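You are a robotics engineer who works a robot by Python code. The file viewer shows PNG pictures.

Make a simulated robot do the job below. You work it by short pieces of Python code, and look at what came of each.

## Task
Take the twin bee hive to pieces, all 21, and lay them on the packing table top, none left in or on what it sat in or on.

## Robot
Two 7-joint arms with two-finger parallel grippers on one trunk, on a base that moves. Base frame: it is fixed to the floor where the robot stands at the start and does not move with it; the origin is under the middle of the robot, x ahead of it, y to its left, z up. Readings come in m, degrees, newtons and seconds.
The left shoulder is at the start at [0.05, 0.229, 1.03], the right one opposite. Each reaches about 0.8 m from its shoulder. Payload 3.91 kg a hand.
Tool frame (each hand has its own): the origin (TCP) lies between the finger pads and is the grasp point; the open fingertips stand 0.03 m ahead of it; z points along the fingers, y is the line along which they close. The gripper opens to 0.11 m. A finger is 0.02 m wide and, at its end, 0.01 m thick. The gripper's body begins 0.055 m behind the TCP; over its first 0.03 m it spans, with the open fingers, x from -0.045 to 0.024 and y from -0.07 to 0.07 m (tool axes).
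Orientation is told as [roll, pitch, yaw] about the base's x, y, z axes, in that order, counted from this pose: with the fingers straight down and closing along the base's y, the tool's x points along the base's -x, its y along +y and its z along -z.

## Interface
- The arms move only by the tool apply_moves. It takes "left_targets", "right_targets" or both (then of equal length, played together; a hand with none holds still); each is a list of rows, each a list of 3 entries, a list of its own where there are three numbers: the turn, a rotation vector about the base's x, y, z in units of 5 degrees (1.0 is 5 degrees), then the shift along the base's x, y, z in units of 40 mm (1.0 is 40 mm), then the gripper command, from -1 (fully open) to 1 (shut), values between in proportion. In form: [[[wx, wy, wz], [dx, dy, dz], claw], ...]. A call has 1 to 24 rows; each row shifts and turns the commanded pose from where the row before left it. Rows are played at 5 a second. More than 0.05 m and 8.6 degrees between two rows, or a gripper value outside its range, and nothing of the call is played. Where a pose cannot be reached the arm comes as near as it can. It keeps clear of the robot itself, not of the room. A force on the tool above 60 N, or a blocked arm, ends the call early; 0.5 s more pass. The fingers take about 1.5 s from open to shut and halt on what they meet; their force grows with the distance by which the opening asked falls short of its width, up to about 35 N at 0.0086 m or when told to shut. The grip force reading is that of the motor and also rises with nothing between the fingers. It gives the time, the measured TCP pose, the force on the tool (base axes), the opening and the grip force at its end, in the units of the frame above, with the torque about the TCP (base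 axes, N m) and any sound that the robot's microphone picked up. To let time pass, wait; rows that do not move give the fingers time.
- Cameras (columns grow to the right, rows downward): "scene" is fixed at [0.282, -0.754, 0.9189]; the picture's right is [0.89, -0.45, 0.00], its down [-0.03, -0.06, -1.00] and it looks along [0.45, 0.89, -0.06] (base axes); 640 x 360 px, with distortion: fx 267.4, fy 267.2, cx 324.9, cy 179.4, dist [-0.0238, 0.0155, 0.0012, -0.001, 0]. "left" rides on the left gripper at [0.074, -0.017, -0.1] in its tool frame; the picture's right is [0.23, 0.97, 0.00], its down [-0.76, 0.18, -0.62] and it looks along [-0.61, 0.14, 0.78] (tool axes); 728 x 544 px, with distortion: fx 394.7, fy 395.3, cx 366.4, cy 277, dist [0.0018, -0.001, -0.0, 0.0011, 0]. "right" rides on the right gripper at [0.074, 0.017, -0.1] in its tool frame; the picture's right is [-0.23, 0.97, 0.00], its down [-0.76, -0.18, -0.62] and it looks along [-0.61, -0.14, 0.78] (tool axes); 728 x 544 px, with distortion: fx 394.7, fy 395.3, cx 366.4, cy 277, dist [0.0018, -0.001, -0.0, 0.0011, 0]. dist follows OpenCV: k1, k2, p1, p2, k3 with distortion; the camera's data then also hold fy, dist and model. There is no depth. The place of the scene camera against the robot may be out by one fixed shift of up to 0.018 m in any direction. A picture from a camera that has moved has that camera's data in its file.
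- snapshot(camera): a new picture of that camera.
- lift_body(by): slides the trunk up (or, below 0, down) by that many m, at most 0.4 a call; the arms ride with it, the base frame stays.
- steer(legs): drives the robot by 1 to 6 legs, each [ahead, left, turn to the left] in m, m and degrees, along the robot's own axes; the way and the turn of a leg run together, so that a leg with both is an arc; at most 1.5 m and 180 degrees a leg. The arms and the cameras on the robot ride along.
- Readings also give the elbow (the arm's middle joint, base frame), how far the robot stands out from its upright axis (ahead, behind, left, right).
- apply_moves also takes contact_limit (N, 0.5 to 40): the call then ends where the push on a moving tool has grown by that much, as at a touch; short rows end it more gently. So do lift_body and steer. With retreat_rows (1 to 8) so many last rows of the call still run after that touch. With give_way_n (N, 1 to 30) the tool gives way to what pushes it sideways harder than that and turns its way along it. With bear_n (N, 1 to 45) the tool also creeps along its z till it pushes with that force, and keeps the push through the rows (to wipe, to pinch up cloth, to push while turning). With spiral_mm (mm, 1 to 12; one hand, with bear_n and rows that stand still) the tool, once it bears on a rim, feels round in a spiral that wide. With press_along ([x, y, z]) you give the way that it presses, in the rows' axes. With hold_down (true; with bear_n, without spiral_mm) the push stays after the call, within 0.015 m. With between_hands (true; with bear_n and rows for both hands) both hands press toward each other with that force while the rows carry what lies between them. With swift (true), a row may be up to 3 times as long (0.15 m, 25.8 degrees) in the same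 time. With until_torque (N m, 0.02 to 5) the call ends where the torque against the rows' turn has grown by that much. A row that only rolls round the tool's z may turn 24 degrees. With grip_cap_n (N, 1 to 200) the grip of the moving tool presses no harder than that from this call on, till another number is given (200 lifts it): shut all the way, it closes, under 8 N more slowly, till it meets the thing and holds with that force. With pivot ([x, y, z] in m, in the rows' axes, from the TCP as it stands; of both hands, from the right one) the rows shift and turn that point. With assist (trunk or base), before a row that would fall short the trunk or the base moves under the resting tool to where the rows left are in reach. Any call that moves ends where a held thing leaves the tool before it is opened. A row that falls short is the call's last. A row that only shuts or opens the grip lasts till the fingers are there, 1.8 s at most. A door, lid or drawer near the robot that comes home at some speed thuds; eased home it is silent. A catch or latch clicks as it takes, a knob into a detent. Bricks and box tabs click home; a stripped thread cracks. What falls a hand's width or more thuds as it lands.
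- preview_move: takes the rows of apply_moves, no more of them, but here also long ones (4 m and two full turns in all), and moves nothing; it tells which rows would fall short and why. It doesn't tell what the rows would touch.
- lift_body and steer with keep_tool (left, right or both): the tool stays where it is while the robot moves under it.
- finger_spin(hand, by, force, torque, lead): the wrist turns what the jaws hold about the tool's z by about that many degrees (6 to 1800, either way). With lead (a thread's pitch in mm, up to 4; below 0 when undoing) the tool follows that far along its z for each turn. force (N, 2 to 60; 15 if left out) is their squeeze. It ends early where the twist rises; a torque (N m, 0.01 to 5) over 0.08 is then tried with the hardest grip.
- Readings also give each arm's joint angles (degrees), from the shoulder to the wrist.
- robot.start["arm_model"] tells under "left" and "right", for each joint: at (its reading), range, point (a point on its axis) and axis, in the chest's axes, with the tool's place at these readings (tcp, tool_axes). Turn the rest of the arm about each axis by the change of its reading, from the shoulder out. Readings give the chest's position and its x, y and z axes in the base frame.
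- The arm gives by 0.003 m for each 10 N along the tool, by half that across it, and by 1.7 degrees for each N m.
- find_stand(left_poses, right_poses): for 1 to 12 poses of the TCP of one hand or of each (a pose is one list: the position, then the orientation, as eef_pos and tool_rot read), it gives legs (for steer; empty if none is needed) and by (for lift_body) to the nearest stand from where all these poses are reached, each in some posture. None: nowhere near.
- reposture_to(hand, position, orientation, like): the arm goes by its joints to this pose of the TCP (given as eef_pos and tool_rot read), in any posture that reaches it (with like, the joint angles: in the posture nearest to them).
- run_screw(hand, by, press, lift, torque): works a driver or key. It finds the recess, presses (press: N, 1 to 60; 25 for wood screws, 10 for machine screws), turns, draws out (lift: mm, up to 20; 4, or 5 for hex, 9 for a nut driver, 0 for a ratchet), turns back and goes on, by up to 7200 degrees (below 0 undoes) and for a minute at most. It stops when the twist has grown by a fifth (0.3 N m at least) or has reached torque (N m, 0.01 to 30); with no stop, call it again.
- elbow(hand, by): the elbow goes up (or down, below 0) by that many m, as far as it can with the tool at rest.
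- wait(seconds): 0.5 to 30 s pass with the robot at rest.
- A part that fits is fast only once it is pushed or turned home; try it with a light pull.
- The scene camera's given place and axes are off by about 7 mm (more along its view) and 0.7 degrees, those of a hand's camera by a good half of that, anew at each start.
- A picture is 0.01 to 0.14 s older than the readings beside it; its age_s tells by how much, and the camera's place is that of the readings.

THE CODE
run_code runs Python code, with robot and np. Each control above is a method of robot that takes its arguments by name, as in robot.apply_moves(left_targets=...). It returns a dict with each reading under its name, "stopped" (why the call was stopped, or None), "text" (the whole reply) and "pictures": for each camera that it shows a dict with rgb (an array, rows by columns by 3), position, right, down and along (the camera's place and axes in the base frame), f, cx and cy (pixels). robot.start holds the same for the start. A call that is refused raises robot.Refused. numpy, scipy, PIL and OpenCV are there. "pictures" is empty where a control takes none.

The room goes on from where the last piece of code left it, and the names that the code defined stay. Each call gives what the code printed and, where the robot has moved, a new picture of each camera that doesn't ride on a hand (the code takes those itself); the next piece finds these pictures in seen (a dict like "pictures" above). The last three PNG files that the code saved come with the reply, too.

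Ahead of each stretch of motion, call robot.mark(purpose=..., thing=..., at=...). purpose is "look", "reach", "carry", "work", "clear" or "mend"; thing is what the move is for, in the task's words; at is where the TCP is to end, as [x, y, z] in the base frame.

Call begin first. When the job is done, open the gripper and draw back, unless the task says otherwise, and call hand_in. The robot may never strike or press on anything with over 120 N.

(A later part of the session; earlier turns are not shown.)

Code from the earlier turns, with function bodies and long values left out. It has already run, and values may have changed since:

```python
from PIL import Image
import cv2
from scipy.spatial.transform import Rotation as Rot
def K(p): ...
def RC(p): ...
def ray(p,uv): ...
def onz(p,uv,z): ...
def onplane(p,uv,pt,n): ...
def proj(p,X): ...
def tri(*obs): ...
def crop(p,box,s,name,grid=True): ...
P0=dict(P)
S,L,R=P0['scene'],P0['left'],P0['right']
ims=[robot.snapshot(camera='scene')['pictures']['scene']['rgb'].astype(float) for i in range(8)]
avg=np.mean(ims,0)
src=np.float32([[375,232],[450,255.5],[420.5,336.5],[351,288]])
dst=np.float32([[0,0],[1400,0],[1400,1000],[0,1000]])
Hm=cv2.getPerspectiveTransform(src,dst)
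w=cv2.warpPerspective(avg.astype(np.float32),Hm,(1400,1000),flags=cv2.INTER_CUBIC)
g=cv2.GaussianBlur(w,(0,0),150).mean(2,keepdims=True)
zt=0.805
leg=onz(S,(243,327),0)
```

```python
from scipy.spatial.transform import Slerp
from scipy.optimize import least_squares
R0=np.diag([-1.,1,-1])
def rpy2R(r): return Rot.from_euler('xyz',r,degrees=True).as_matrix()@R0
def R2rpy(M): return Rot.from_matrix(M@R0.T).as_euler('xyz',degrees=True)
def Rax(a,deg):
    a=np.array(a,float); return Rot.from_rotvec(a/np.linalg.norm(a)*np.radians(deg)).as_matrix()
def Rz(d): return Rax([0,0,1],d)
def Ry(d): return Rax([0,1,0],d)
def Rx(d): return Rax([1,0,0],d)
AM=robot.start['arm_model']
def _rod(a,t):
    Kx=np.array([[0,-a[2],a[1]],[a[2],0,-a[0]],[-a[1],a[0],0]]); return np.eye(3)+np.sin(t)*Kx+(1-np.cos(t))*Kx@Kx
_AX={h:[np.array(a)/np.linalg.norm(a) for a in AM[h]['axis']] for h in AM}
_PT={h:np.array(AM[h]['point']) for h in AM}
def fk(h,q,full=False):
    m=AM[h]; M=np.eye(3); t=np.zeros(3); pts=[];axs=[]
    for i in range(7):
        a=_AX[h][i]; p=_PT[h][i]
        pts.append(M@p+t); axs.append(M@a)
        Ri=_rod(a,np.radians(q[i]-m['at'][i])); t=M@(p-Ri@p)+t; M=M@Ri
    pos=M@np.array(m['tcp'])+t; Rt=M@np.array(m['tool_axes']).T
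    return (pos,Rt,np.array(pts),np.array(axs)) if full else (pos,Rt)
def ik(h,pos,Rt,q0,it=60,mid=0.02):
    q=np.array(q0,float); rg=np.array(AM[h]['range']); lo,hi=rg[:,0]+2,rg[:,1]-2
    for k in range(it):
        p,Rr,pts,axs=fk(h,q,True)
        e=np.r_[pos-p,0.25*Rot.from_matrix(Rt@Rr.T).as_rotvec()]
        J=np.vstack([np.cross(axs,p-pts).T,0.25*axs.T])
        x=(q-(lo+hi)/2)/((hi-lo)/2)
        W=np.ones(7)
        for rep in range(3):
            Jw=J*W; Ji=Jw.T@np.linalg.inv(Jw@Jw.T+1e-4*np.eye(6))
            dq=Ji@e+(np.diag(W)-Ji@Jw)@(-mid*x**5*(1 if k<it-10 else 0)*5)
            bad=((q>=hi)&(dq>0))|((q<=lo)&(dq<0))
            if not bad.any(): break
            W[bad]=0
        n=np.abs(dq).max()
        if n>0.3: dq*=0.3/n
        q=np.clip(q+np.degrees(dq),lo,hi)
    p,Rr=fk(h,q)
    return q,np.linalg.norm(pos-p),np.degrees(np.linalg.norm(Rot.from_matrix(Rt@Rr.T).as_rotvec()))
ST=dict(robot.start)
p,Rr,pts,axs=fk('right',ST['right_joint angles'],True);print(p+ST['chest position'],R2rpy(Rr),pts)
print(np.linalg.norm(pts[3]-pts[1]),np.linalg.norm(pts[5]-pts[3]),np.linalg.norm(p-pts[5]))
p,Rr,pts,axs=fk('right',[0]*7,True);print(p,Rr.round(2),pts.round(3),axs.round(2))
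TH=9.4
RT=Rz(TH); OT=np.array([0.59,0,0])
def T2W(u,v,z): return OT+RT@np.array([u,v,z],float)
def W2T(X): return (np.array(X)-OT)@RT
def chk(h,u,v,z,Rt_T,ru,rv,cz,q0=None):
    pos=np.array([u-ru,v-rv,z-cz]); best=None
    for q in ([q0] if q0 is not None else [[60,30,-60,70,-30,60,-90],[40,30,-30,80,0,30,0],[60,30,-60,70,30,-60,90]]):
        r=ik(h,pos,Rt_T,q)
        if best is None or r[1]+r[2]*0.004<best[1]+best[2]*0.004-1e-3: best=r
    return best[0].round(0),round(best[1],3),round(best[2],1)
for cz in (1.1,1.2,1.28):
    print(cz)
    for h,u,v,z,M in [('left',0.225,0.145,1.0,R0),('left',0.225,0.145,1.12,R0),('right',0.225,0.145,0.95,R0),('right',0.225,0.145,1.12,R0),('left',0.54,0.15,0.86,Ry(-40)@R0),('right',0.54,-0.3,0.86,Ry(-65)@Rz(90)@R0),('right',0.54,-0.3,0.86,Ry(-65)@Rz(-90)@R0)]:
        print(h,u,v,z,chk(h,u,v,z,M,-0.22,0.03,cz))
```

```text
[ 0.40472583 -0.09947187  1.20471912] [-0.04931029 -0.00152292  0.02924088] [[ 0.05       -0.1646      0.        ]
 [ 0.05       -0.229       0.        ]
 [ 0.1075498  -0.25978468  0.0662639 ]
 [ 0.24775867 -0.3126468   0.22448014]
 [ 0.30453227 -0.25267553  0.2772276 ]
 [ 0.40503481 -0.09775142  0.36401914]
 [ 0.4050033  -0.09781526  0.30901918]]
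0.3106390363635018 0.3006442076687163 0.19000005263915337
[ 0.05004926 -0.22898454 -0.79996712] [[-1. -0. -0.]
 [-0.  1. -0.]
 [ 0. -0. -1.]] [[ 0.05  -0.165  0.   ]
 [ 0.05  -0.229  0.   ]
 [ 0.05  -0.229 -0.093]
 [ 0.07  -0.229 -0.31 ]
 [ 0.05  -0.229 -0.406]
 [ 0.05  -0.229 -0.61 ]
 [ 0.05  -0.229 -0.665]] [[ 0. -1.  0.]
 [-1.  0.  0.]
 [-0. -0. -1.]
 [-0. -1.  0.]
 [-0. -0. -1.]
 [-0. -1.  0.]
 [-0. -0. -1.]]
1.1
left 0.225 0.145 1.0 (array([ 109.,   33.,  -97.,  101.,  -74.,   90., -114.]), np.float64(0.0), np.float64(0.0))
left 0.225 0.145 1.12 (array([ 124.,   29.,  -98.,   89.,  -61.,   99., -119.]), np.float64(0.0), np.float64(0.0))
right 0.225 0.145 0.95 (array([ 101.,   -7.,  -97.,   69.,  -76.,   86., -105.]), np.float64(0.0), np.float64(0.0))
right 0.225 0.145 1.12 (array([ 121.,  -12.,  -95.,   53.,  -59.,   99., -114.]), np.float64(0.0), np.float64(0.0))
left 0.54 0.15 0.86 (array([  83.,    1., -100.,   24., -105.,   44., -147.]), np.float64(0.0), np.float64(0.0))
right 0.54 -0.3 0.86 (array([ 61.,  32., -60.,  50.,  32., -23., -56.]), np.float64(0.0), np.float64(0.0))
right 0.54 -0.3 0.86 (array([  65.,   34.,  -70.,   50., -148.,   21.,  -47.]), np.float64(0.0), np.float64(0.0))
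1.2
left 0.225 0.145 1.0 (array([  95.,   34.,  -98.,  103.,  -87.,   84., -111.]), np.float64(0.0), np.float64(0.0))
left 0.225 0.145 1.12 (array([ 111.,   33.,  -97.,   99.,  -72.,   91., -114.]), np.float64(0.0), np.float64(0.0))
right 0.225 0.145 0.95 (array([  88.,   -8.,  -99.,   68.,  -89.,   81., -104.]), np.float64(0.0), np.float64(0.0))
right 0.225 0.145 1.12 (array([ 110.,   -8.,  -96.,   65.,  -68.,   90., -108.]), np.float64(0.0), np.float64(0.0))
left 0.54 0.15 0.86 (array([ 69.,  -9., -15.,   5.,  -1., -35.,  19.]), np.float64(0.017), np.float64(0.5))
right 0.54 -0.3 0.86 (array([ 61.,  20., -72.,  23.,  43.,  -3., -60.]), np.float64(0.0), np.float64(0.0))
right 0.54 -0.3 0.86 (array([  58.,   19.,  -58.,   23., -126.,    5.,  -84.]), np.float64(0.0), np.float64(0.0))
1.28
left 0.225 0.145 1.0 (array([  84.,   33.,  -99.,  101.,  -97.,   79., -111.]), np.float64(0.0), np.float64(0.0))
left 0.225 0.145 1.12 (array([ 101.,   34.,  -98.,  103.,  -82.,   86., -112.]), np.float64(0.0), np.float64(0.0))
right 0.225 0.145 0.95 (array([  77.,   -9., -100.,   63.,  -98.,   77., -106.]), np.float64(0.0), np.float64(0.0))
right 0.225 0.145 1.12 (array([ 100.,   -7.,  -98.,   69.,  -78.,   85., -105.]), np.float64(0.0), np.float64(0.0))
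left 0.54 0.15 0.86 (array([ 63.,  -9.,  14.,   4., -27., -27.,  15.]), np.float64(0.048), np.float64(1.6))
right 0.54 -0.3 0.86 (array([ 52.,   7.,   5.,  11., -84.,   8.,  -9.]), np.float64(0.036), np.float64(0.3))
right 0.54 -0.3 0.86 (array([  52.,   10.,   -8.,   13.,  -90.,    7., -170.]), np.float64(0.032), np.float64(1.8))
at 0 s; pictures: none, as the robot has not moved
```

```python
def upd(r,show=True):
    global ST
    for k,v in r.items():
        if k not in('pictures',): ST[k]=v
    if show:
        print('t',r.get('time'),'stopped:',r['stopped'])
    return r
def snap(c):
    return robot.snapshot(camera=c)['pictures'][c]
def save(p,name,flip=True,s=2):
    a=p['rgb'][::-1,::-1] if flip else p['rgb']
    Image.fromarray(a).resize((int(a.shape[1]*s),int(a.shape[0]*s)),Image.BICUBIC).save(name)
robot.mark(purpose='reach',thing='twin bee hive (roof)',at=[0.72,0.30,1.32])
r=upd(robot.lift_body(by=0.12))
r=upd(robot.steer(legs=[[0.352,-0.039,9.3]]))
print(r['text'])
L1,R1=snap('left'),snap('right')
save(L1,'l.png');save(R1,'r.png')
```

```text
t 2.0 stopped: None
t 4.7 stopped: None
time: 4.7
left_eef_pos: [0.7221, 0.299, 1.3185]
left_tool_rot: [0.0, 0.0, 8.9]
left_wrist_force: [0.3, -0.1, 0.2]
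left_torque: [0.03, 0.0, -0.04]
left_opening: 0.11
left_finger_force: 0.1
left_joint angles: [148.8, 36.5, -114.0, 74.6, -48.7, 115.2, -142.4]
left_elbow: [0.4803, 0.4103, 1.368]
right_eef_pos: [0.768, -0.0452, 1.3232]
right_tool_rot: [0.0, 0.1, 8.9]
right_wrist_force: [-0.5, 0.4, -0.3]
right_torque: [0.01, 0.01, -0.01]
right_opening: 0.11
right_finger_force: 0.1
right_joint angles: [139.2, 19.2, -95.9, 68.8, -48.4, 115.2, -123.1]
right_elbow: [0.6445, -0.2812, 1.3761]
trunk travel left (down, up): [-0.369, 0.134]
robot x, y, heading: [0.3517, -0.0077, 9.1]
stands out: [0.46, 0.295, 0.47, 0.378]
chest position: [0.3522, -0.0108, 1.1495]
chest axes: [[0.9877, 0.1561, -0.0002], [-0.1561, 0.9877, 0.0001], [0.0002, -0.0001, 1.0]]
at 5 s; pictures: scene, l.png, r.png
```

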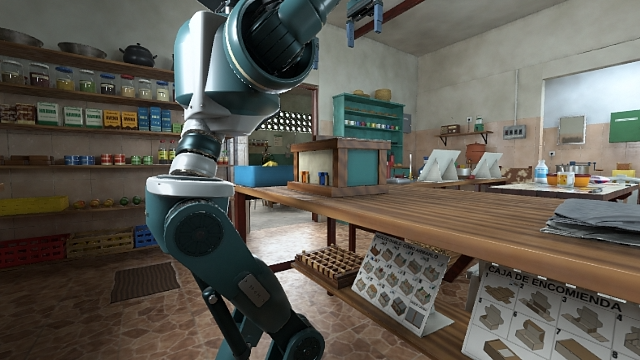

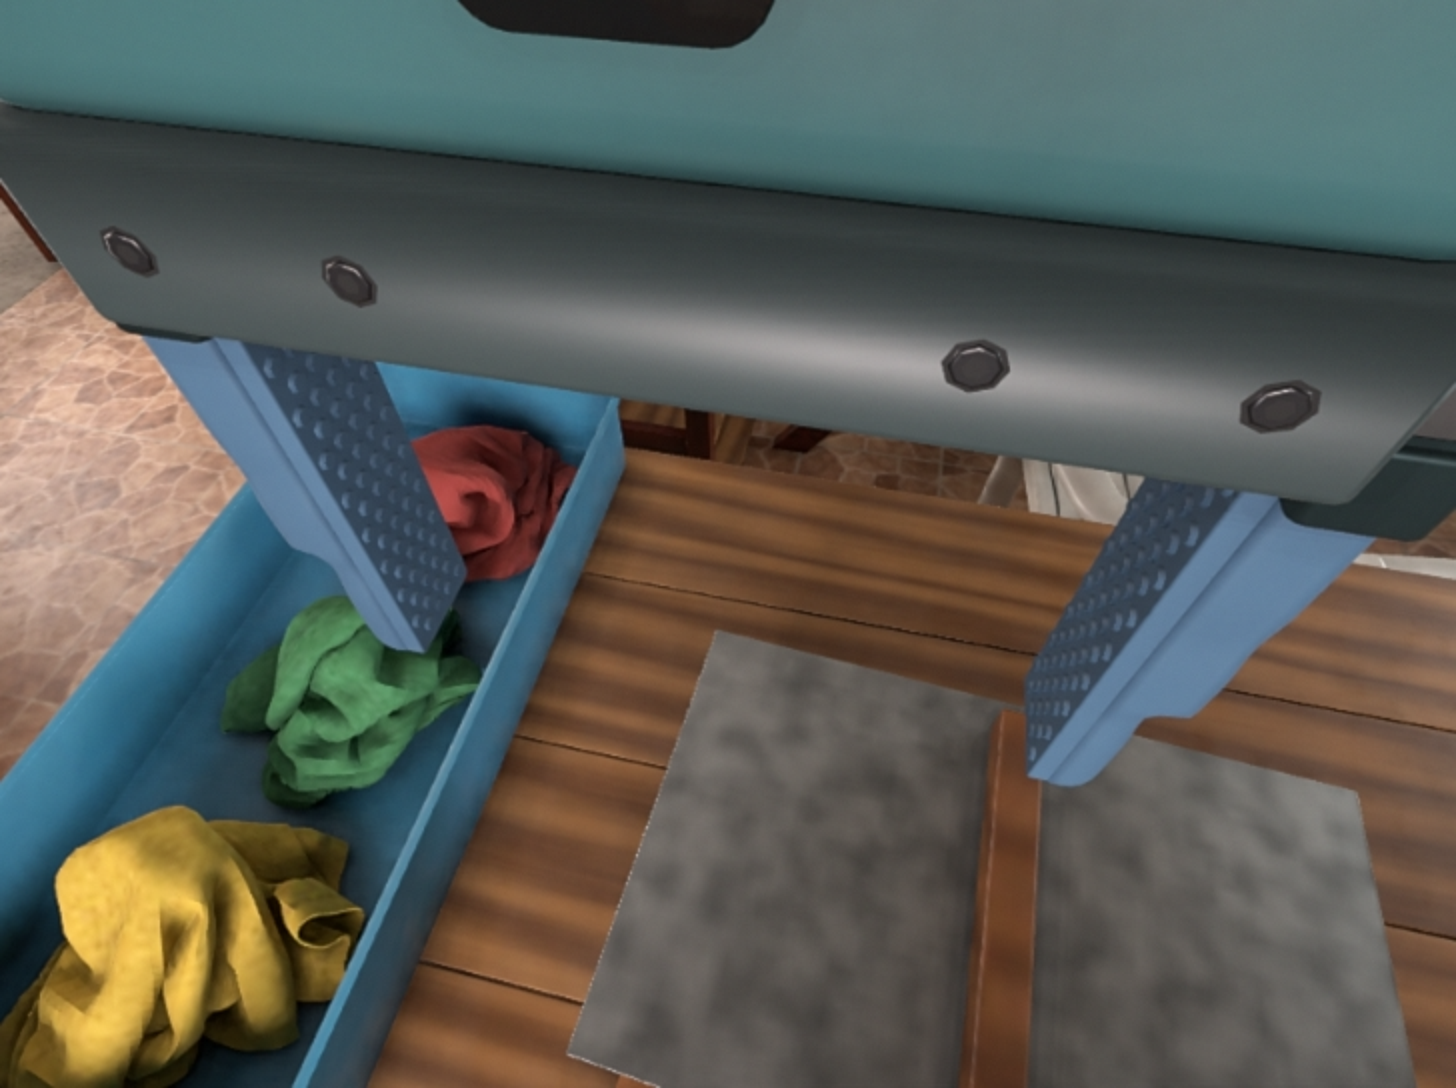

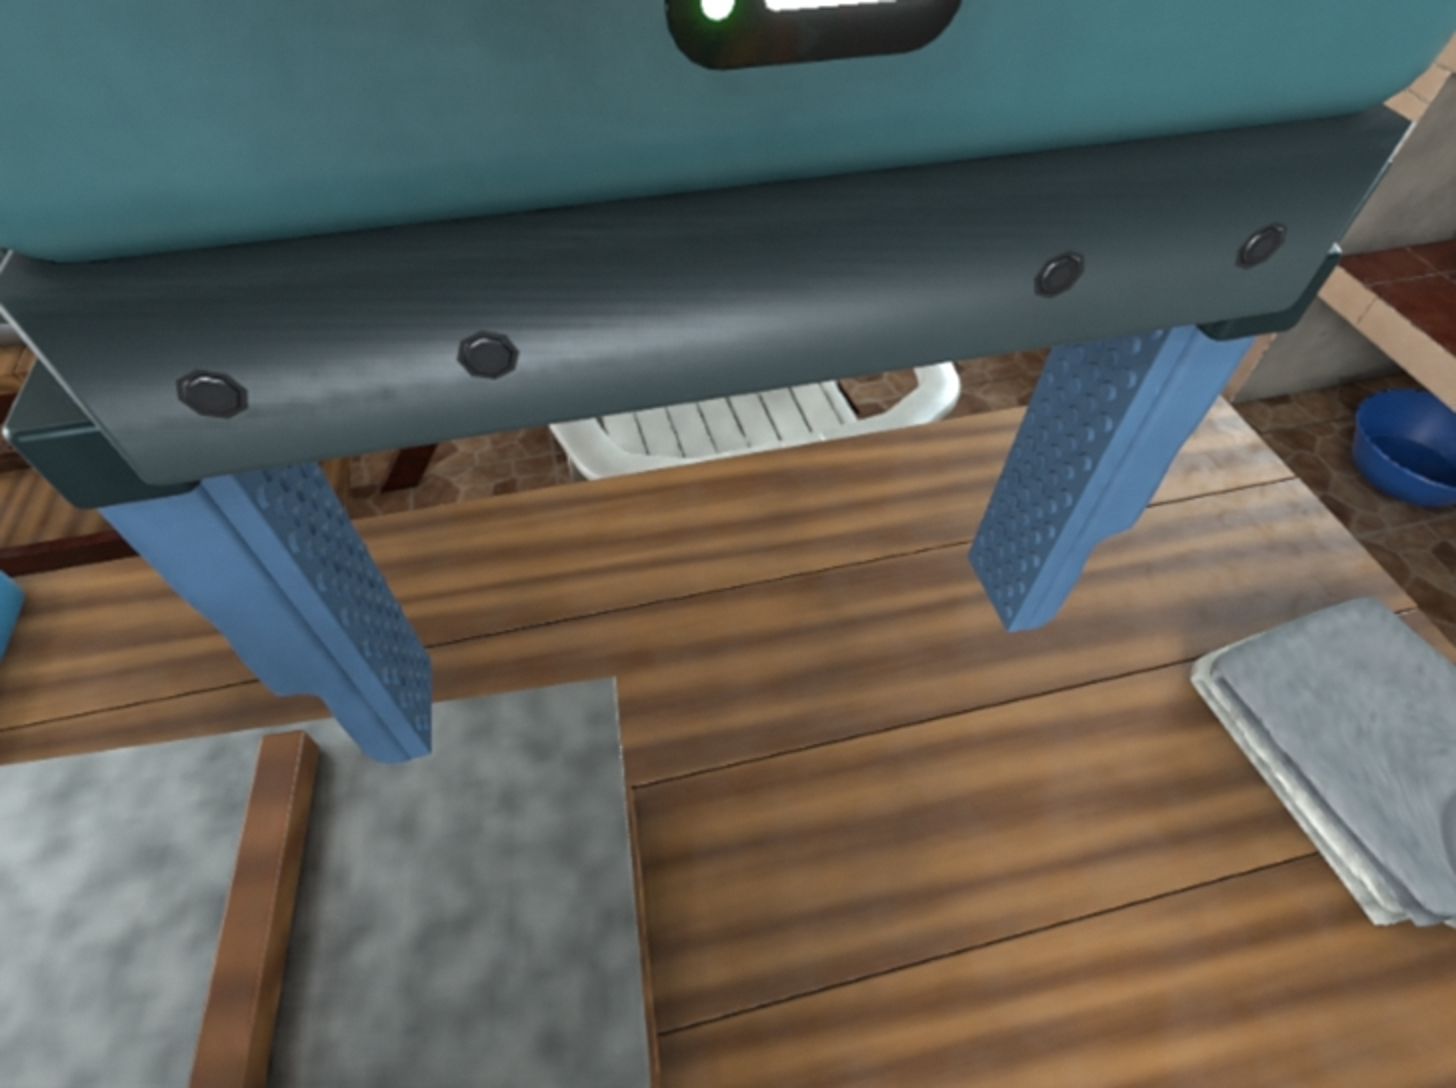

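```python
def F(X,Y,s=2): return (727.5-X/s,543.5-Y/s)
from PIL import ImageDraw
def ortho(p,z,box,res=0.001,grid=0.05,name=None,toW=None):
    toW=toW or (lambda A:A@RT.T+OT)
    u0,u1,v0,v1=box
    us=np.arange(u1,u0,-res); vs=np.arange(v1,v0,-res)
    U,V=np.meshgrid(us,vs,indexing='ij')
    X=toW(np.stack([U.ravel(),V.ravel(),np.full(U.size,z)],1))
    Xc=(X-p['position'])@RC(p).T
    x=Xc[:,0]/Xc[:,2];y=Xc[:,1]/Xc[:,2];k1,k2,p1,p2,k3=p['dist'];r2=x*x+y*y;g=1+k1*r2+k2*r2*r2
    xd=x*g+2*p1*x*y+p2*(r2+2*x*x);yd=y*g+p1*(r2+2*y*y)+2*p2*x*y
    mx=(xd*p['f']+p['cx']);my=(yd*p['fy']+p['cy']);bad=(Xc[:,2]<=0.01)|(r2>3);mx[bad]=-10
    im=cv2.remap(p['rgb'],mx.reshape(U.shape).astype(np.float32),my.reshape(U.shape).astype(np.float32),cv2.INTER_CUBIC)
    im=Image.fromarray(im); d=ImageDraw.Draw(im)
    gu=np.arange(np.ceil(u0/grid),u1/grid)*grid; gv=np.arange(np.ceil(v0/grid),v1/grid)*grid
    for a in gu:
        Y=(u1-a)/res; d.text((2,Y-5),'%.2f'%a,fill='yellow')
        for b in gv:
            X_=(v1-b)/res; d.line([X_-2,Y,X_+2,Y],fill='cyan'); d.line([X_,Y-2,X_,Y+2],fill='cyan')
    for b in gv: d.text(((v1-b)/res-12,2),'%.2f'%b,fill='yellow')
    if name: im.save(name)
    return im
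def triT(*o):
    X,e=tri(*o); return W2T(X).round(4),e
print('roof far right',triT((L1,F(1357,792)),(R1,F(615,678))))
print('batten far top left',triT((L1,F(1001,712)),(R1,F(264,735))))
for nm,p,uv in [('fl',L1,F(716,631)),('nl',L1,F(568,1053)),('fr',L1,F(1357,792)),('fr',R1,F(615,678))]:
    print(nm,W2T(onz(p,uv,0.99)).round(4))
ortho(L1,0.805,(-0.05,0.8,-0.8,0.8),name='l.png');ortho(R1,0.805,(-0.05,0.8,-0.8,0.8),name='r.png')
```

```text
roof far right (array([ 0.3338, -0.0451,  0.998 ]), [array([-0.1,  1. ]), array([-0.2, -0.9])])
batten far top left (array([0.3328, 0.1476, 1.0146]), [array([-0.6,  3.3]), array([-0.3, -3.4])])
fl [0.3591 0.3178 0.99  ]
nl [0.127 0.333 0.99 ]
fr [ 0.3369 -0.0505  0.99  ]
fr [ 0.3396 -0.0449  0.99  ]
at 5 s; pictures: l.png, r.png
```

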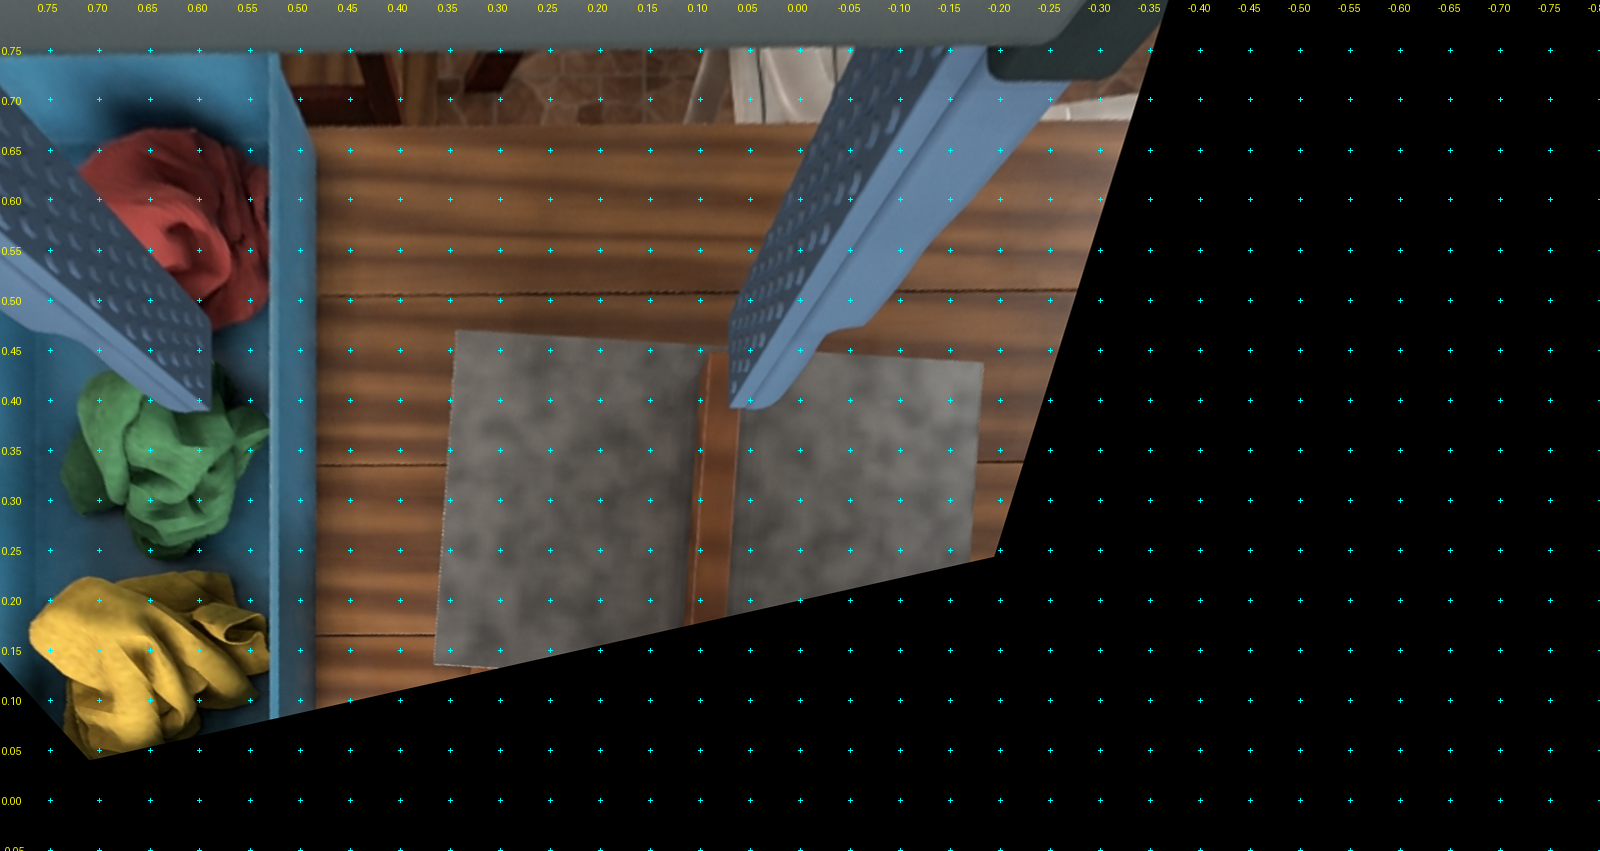

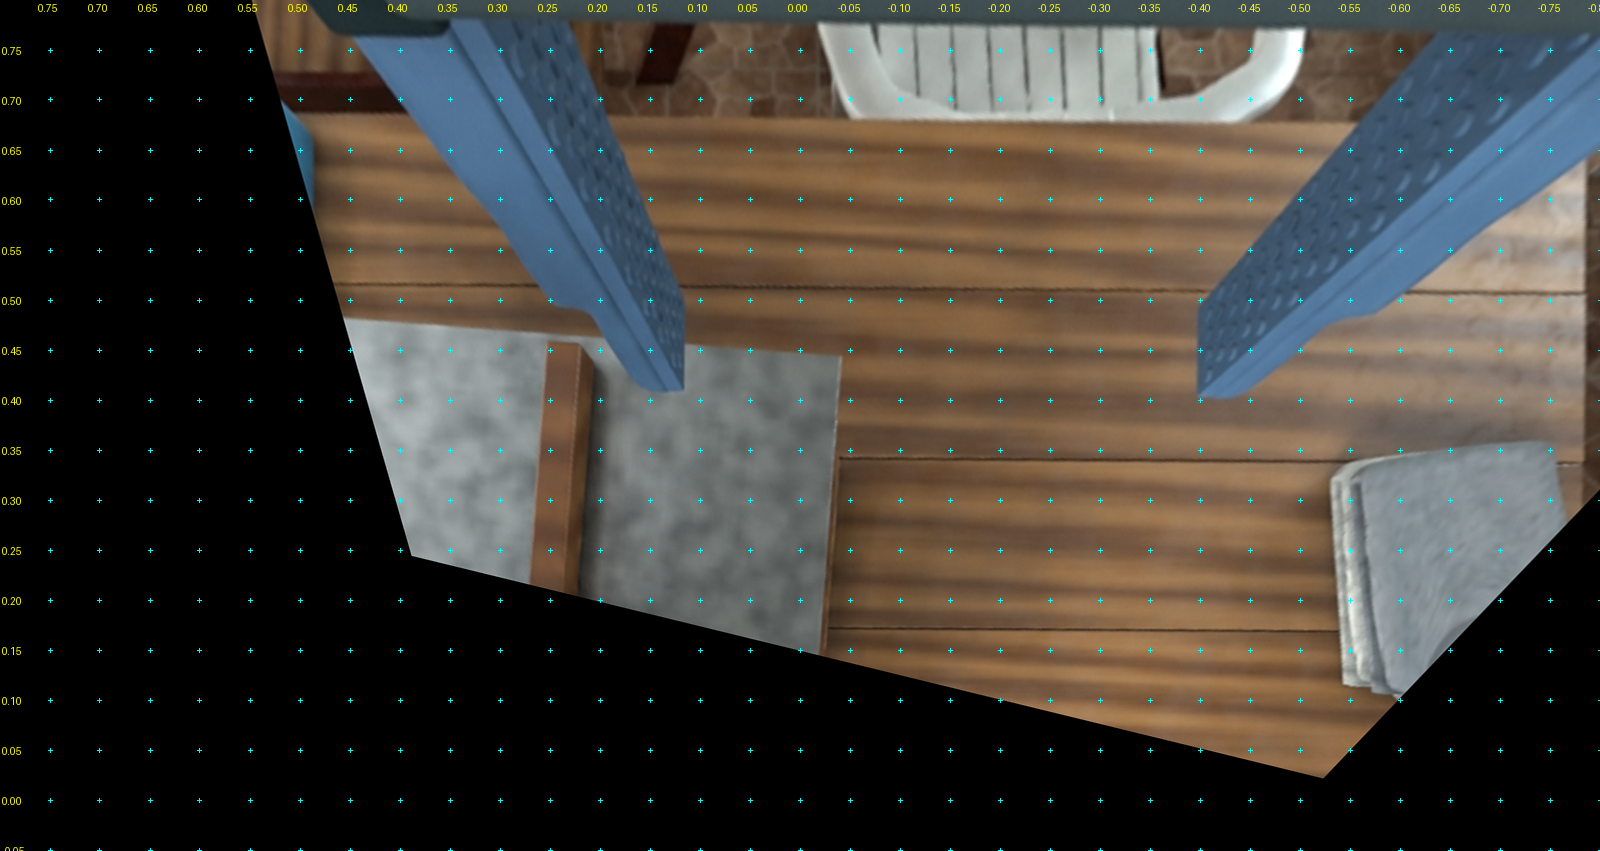

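```python
S1=seen['scene']
crop(S1,(130,90,330,360),4,'s.png')
ortho(L1,0.995,(0.05,0.4,-0.1,0.4),res=0.0005,grid=0.02,name='l.png');ortho(R1,0.995,(0.05,0.4,-0.1,0.4),res=0.0005,grid=0.02,name='r.png')
print(W2T(ST['chest position']))
for uv in [(232,185),(233,200),(232,220),(250,255),(270,275),(290,310),(322,340),(278,110),(250,133)]:
    print(uv,[W2T(onplane(S1,uv,T2W(0,v,0),RT[:,1])).round(3) for v in (0.03,-0.05)])
```

```text
[-0.23637078  0.02818393  1.1495    ]
(232, 185) [array([-0.205,  0.03 ,  0.858]), array([-0.23 , -0.05 ,  0.864])]
(233, 200) [array([-0.204,  0.03 ,  0.817]), array([-0.228, -0.05 ,  0.828])]
(232, 220) [array([-0.207,  0.03 ,  0.763]), array([-0.232, -0.05 ,  0.78 ])]
(250, 255) [array([-0.159,  0.03 ,  0.656]), array([-0.189, -0.05 ,  0.685])]
(270, 275) [array([-0.099,  0.03 ,  0.582]), array([-0.135, -0.05 ,  0.619])]
(290, 310) [array([-0.033,  0.03 ,  0.451]), array([-0.076, -0.05 ,  0.503])]
(322, 340) [array([0.092, 0.03 , 0.3  ]), array([ 0.035, -0.05 ,  0.368])]
(278, 110) [array([-0.067,  0.03 ,  1.072]), array([-0.107, -0.05 ,  1.055])]
(250, 133) [array([-0.153,  0.03 ,  1.   ]), array([-0.183, -0.05 ,  0.991])]
at 5 s; pictures: s.png, l.png, r.png
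```

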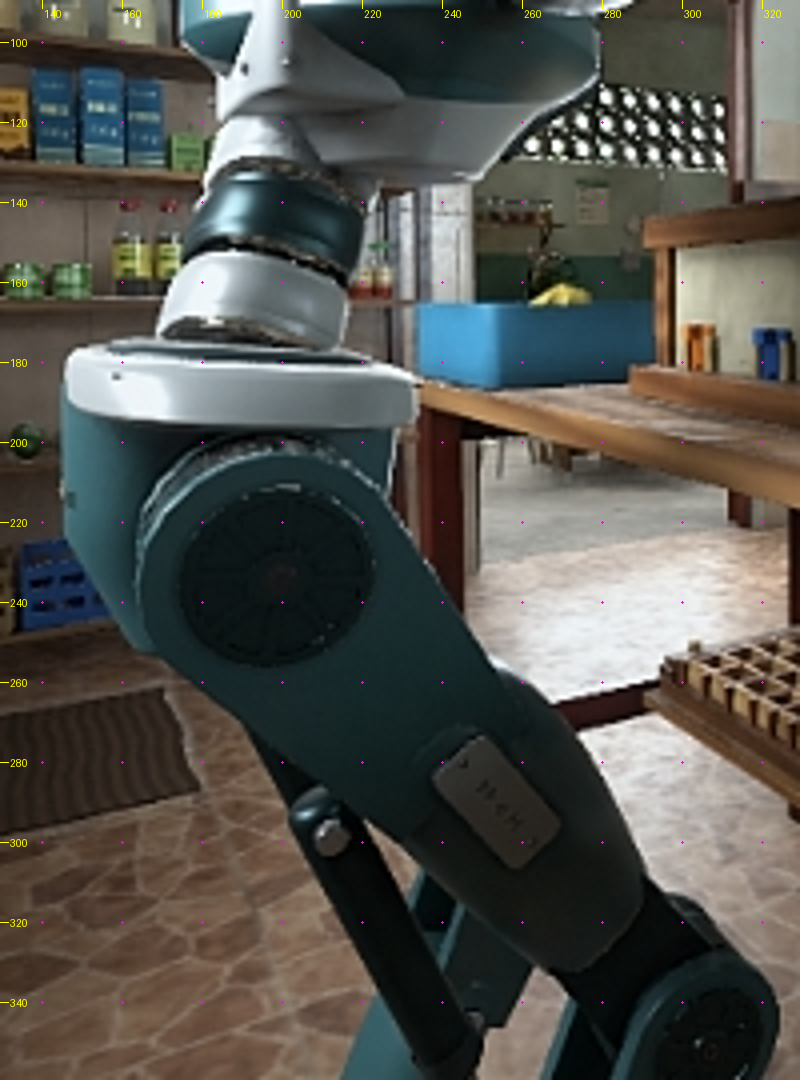

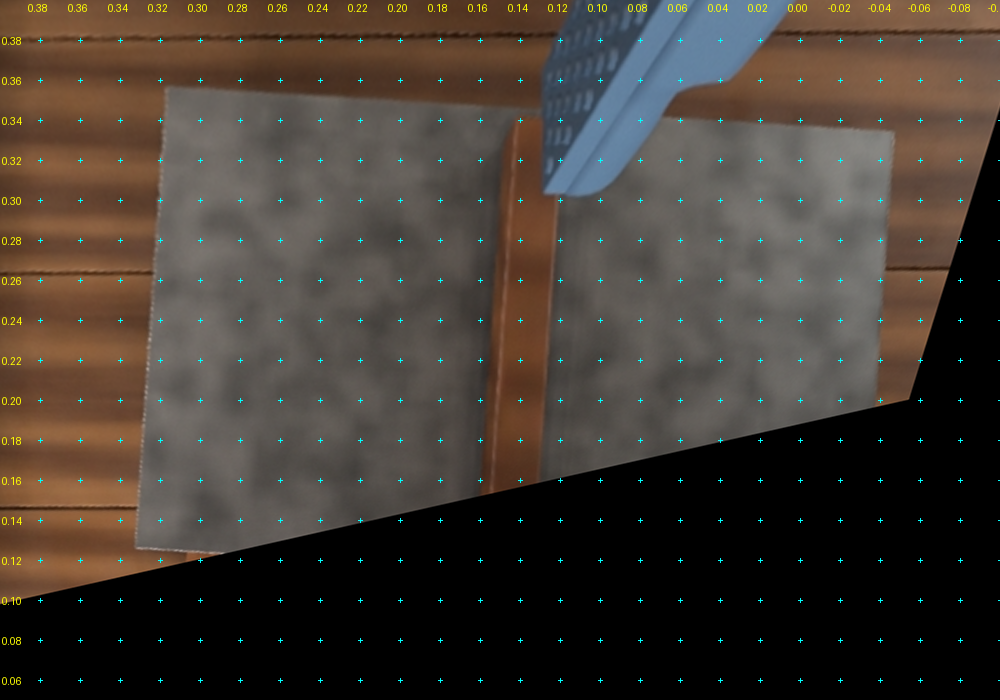

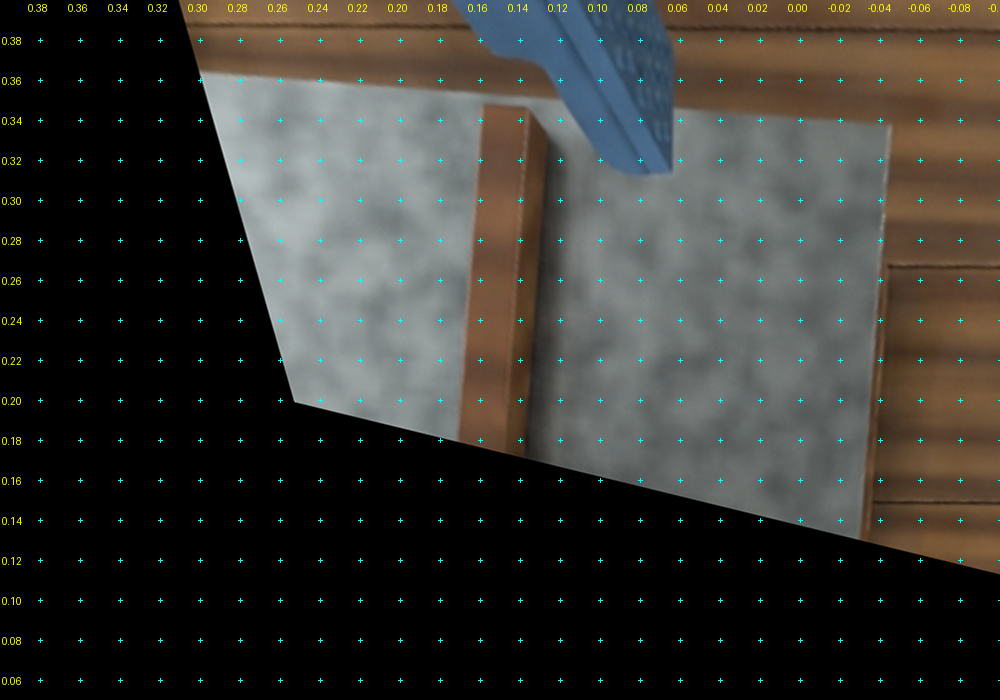

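```python
def cur(h):
    return W2T(ST[h+'_eef_pos']), RT.T@rpy2R(ST[h+'_tool_rot'])
CL={'left':-1.,'right':-1.}
def claw(op): return float(np.clip(1-2*op/0.11,-1,1))
def ang(A,B): return np.degrees(np.linalg.norm(Rot.from_matrix(A@B.T).as_rotvec()))
def plan(h,wps,start=None,blend=0.03,ease=True):
    """wps: (p,R,claw,step); table frame. returns poses per row"""
    p,M=start[:2] if start else cur(h); c=start[2] if start else CL[h]
    D=[];tt=0; D.append((0,p,M,c))
    for w in wps:
        p1=np.array(w[0],float) if w[0] is not None else p; M1=w[1] if w[1] is not None else M
        c1=w[2] if len(w)>2 and w[2] is not None else c; st=w[3] if len(w)>3 else 0.042
        n=max(np.linalg.norm(p1-p)/st,ang(M1,M)/min(7.8,st*260),1e-3)
        if len(w)>4: n=max(n,w[4])
        rv=Rot.from_matrix(M1@M.T).as_rotvec(); k=max(2,int(np.ceil(n*10)))
        for i in range(1,k+1):
            s=i/k; D.append((tt+n*s,p+(p1-p)*s,Rot.from_rotvec(rv*s).as_matrix()@M,c+(c1-c)*s))
        tt+=n;p,M,c=p1,M1,c1
    T=np.array([d[0] for d in D]);Pp=np.array([d[1] for d in D]);Cc=np.array([d[3] for d in D]);sl=Slerp(T,Rot.from_matrix([d[2] for d in D]))
    wdt=1.5 if ease else 0.0
    N=max(1,int(np.ceil(tt+wdt-1e-6))); out=[]
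    for i in range(1,N+1):
        t=(tt+wdt)*i/N; ts=np.clip(np.linspace(t-wdt,t,7),0,tt)
        out.append((np.array([np.interp(ts,T,Pp[:,j]).mean() for j in range(3)]),sl(ts).mean().as_matrix(),float(np.interp(ts,T,Cc).mean())))
    return out
def torows(h,poses,start=None):
    p,M=start[:2] if start else cur(h); rows=[]
    for p1,M1,c in poses:
        w=RT@Rot.from_matrix(M1@M.T).as_rotvec(); d=RT@(p1-p)
        rows.append([list(map(float,np.degrees(w)/5)),list(map(float,d/0.04)),float(np.clip(c,-1,1))]); p,M=p1,M1
    return rows
def rep(h):
    p,M=cur(h)
    print(h,'T',p.round(4),'rpy',R2rpy(M).round(1),'F',ST[h+'_wrist_force'],'Tq',ST[h+'_torque'],'open',ST[h+'_opening'],'grip',ST[h+'_finger_force'],'q',ST[h+'_joint angles'],'elb',W2T(ST[h+'_elbow']).round(2),'cz',ST['chest position'][2])
LAST={}
def extra(r):
    for l in r['text'].split('\n'):
        k=l.split(':')[0]
        if k not in robot.start and l.strip(): print('  >>',l)
def play(h,poses,quiet=False,**kw):
    rows=torows(h,poses)
    nch=int(np.ceil(len(rows)/24)); sz=int(np.ceil(len(rows)/nch))
    for i in range(0,len(rows),sz):
        r=robot.apply_moves(**{h+'_targets':rows[i:i+sz]},**kw); upd(r,False); CL[h]=rows[i:i+sz][-1][2]; extra(r)
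        if r['stopped']: print('STOPPED',r['stopped']); break
    LAST['r']=r
    if not quiet: rep(h)
    return r
def go(h,wps,ease=True,**kw): return play(h,plan(h,wps,ease=ease),**kw)
def prev(h,wps):
    p,M=cur(h); poses=[]
    for w in wps:
        p=np.array(w[0],float) if w[0] is not None else p; M=w[1] if w[1] is not None else M; poses.append((p,M,CL[h]))
    r=robot.preview_move(**{h+'_targets':torows(h,poses)}); print(r['text']); return r
def grip(h,c,n=1,**kw):
    r=robot.apply_moves(**{h+'_targets':[[[0,0,0],[0,0,0],float(c)]]*n},**kw); upd(r,False); CL[h]=c; extra(r); rep(h); return r
HY=-3.6
def OR(yaw,pitch=0,roll=0): return Rz(yaw)@Ry(-pitch)@Rx(roll)@R0
robot.mark(purpose='reach',thing='roof of the hive',at=list(T2W(0.233,0.1425,1.032)))
r=upd(robot.steer(legs=[[0.095,0.0,0.3]])); print(r['text']); print(W2T(ST['chest position']))
L2,R2=snap('left'),snap('right')
Mr=OR(HY,20)
prev('left',[((0.205,0.144,1.11),Mr),((0.229,0.1428,1.032),Mr),((0.229,0.1428,1.09),Mr),((0.52,0.283,1.09),OR(0,20)),((0.52,0.283,0.875),OR(0,20))])
```

```text
t 6.1 stopped: None
time: 6.1
left_eef_pos: [0.8144, 0.3154, 1.3182]
left_tool_rot: [0.0, 0.0, 9.4]
left_wrist_force: [-0.3, -0.1, -0.6]
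left_torque: [0.0, 0.0, 0.03]
left_opening: 0.11
left_finger_force: 0.1
left_joint angles: [148.8, 36.5, -114.0, 74.6, -48.7, 115.2, -142.4]
left_elbow: [0.5723, 0.4294, 1.368]
right_eef_pos: [0.862, -0.0272, 1.325]
right_tool_rot: [0.1, 0.0, 9.2]
right_wrist_force: [-0.3, -0.7, 0.3]
right_torque: [0.0, 0.04, 0.02]
right_opening: 0.11
right_finger_force: 0.1
right_joint angles: [139.2, 19.2, -95.9, 68.8, -48.4, 115.2, -123.1]
right_elbow: [0.7424, -0.2649, 1.3722]
trunk travel left (down, up): [-0.369, 0.134]
robot x, y, heading: [0.4475, 0.0012, 9.3]
stands out: [0.46, 0.295, 0.47, 0.378]
chest position: [0.4471, 0.0053, 1.1495]
chest axes: [[0.987, 0.161, -0.0005], [-0.161, 0.987, 0.0], [0.0005, 0.0001, 1.0]]
[-0.14011553  0.02856811  1.1495    ]
every row is in reach
at 6 s; pictures: scene
```

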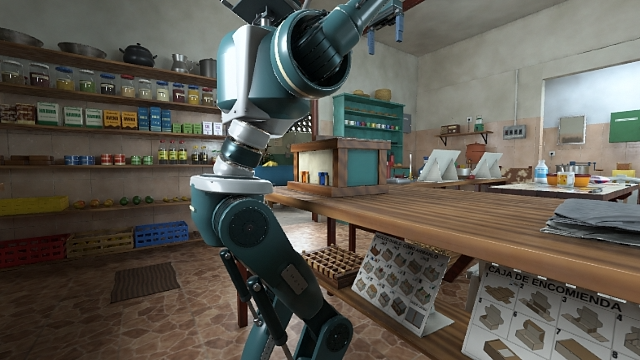

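```python
go('left',[((0.213,0.1438,1.085),Mr,claw(0.055))])
L3=snap('left');save(L3,'l.png')
ortho(L3,1.015,(0.08,0.4,0.0,0.3),res=0.0004,grid=0.02,name='o.png')
```

```text
>> left joints allow a turn about the tool's z of: [70.0, -290.0]
left T [0.2141 0.1451 1.0854] rpy [  0.1 -20.   -3.6] F [-1.1, -0.3, -0.2] Tq [0.0, -0.02, -0.02] open 0.0553 grip 0.2 q [142.9, 36.5, -118.0, 131.8, -74.0, 67.1, -97.6] elb [0.07 0.43 1.35] cz 1.1481
at 9 s; pictures: scene, l.png, o.png
```

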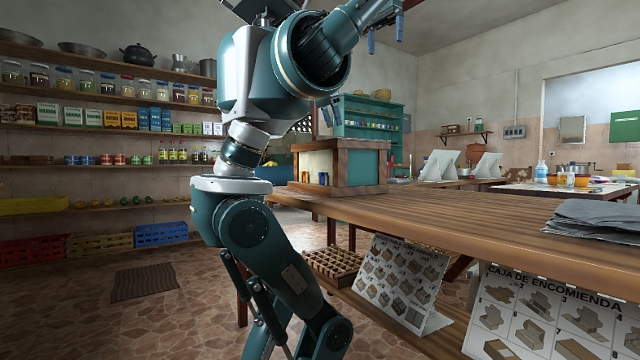

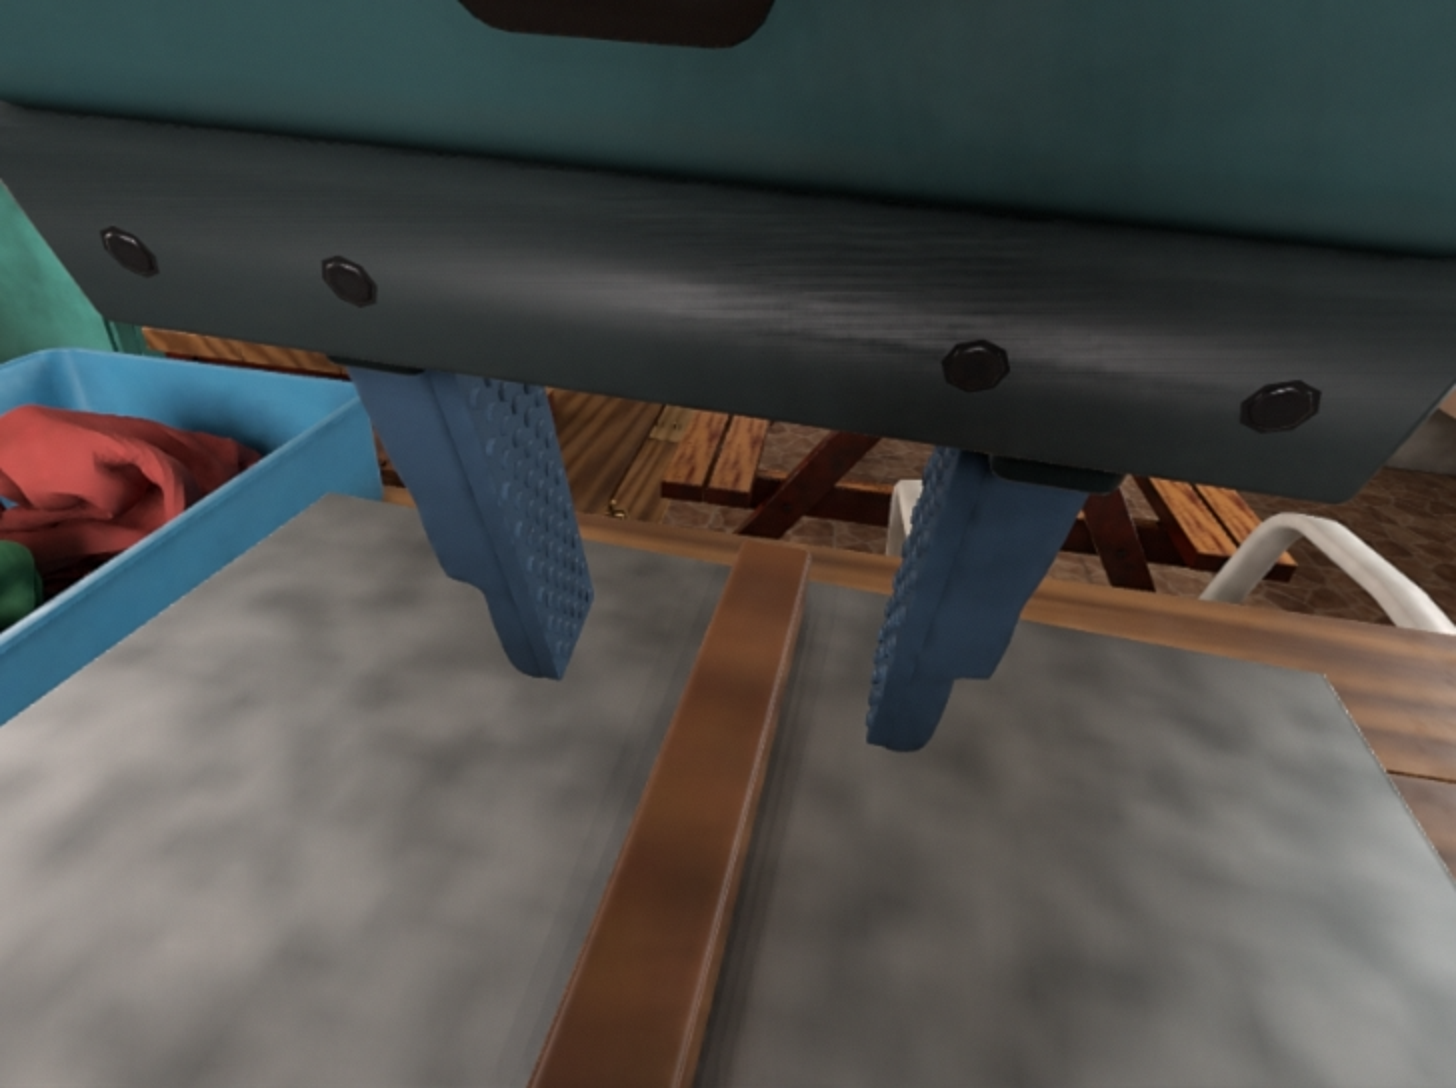

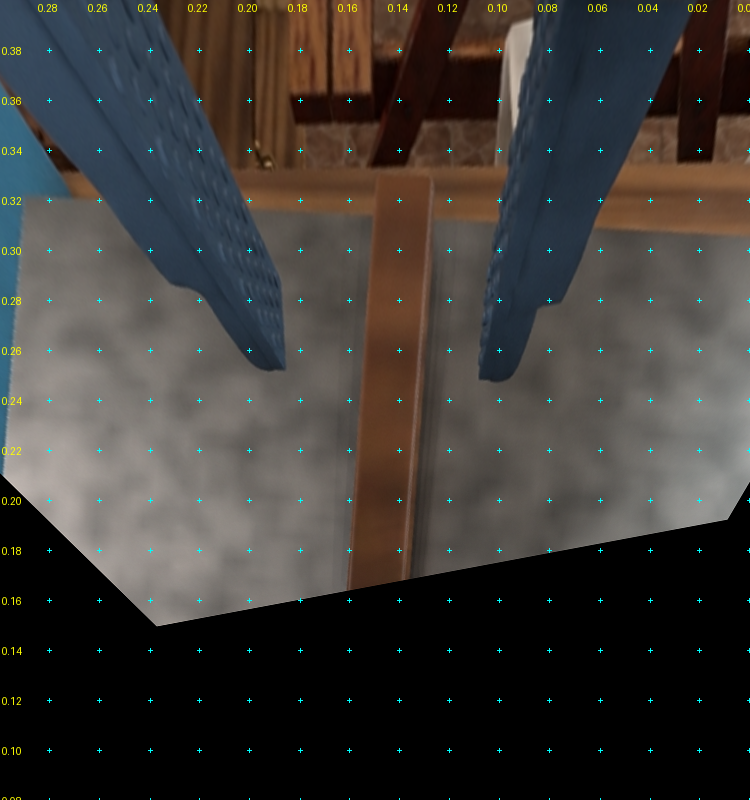

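```python
CAMT={'left':np.array([0.074,-0.017,-0.1]),'right':np.array([0.074,0.017,-0.1])}
# nominal camera-in-tool from the start
NOM={}
for h,p in (('left',P0['left']),('right',P0['right'])):
    Mt=rpy2R(robot.start[h+'_tool_rot']); NOM[h]=(Mt.T@(p['position']-np.array(robot.start[h+'_eef_pos'])),RC(p)@Mt); print(h,NOM[h])
for nm,p,h in [('L0',L,'left'),('R0',R,'right'),('L1',L1,'left'),('R1',R1,'right'),('L2',L2,'left'),('R2',R2,'right'),('L3',L3,'left')]: p['hand']=h
def toolcam(h):
    t,Mc=NOM[h]; q=dict(P0[h]); q['position']=t; q['right'],q['down'],q['along']=Mc; return q
for h in NOM:
    q=toolcam(h)
    for op in (0.11,0.0553):
        print(h,op,[(tuple((2*(np.array([727.5,543.5])-proj(q,[x,y*op/2,0.03])[0])).round(0))) for y in (1,-1) for x in (0.01,-0.01)])
def cropF(p,box,s,name):
    # box in flipped 2x coordinates; labels in these coordinates
    im=Image.fromarray(p['rgb'][::-1,::-1]).transform((int((box[2]-box[0])*s),int((box[3]-box[1])*s)),Image.EXTENT,[b/2 for b in box],Image.BICUBIC)
    d=ImageDraw.Draw(im); st=10 if s>=4 else (20 if s>=2 else 50)
    for x in range((box[0]//st+1)*st,box[2],st):
        X=(x-box[0])*s; d.text((X-8,2),str(x),fill='yellow')
        for y in range((box[1]//st+1)*st,box[3],st):
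            Y=(y-box[1])*s; d.ellipse([X-1,Y-1,X+1,Y+1],fill='magenta')
    for y in range((box[1]//st+1)*st,box[3],st): d.text((2,(y-box[1])*s-5),str(y),fill='yellow')
    if name: im.save(name)
    return im
def sheet(ims,name,cols=None):
    cols=cols or len(ims); w=max(i.width for i in ims);hh=max(i.height for i in ims)
    o=Image.new('RGB',(w*cols,hh*int(np.ceil(len(ims)/cols))))
    for k,i in enumerate(ims): o.paste(i,((k%cols)*w,(k//cols)*hh))
    o.save(name)
sheet([cropF(L1,(380,560,500,680),4,None),cropF(L1,(990,670,1110,790),4,None),cropF(L3,(500,580,620,700),4,None),cropF(L3,(840,640,960,760),4,None),cropF(R1,(350,645,470,765),4,None),cropF(R1,(950,530,1070,650),4,None)],'o.png',3)
save(L2,'l.png');save(R2,'r.png')
```

```text
left (array([ 0.07423218, -0.01837047, -0.0994    ]), array([[ 2.26312486e-01,  9.74054672e-01, -3.92167977e-04],
       [-7.61858408e-01,  1.76759777e-01, -6.23159487e-01],
       [-6.06922091e-01,  1.41327549e-01,  7.82094687e-01]]))
right (array([ 0.0731589 ,  0.01692186, -0.10147062]), array([[-2.26069970e-01,  9.74111013e-01,  3.20085788e-04],
       [-7.60467588e-01, -1.76282613e-01, -6.24990790e-01],
       [-6.08753987e-01, -1.41535064e-01,  7.80632058e-01]]))
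left 0.11 [(np.float64(424.0), np.float64(631.0)), (np.float64(468.0), np.float64(550.0)), (np.float64(1016.0), np.float64(756.0)), (np.float64(1016.0), np.float64(656.0))]
left 0.0553 [(np.float64(559.0), np.float64(660.0)), (np.float64(594.0), np.float64(574.0)), (np.float64(856.0), np.float64(723.0)), (np.float64(869.0), np.float64(628.0))]
right 0.11 [(np.float64(423.0), np.float64(771.0)), (np.float64(423.0), np.float64(670.0)), (np.float64(1013.0), np.float64(645.0)), (np.float64(969.0), np.float64(563.0))]
right 0.0553 [(np.float64(582.0), np.float64(737.0)), (np.float64(570.0), np.float64(642.0)), (np.float64(878.0), np.float64(674.0)), (np.float64(844.0), np.float64(588.0))]
at 9 s; pictures: o.png, l.png, r.png
```

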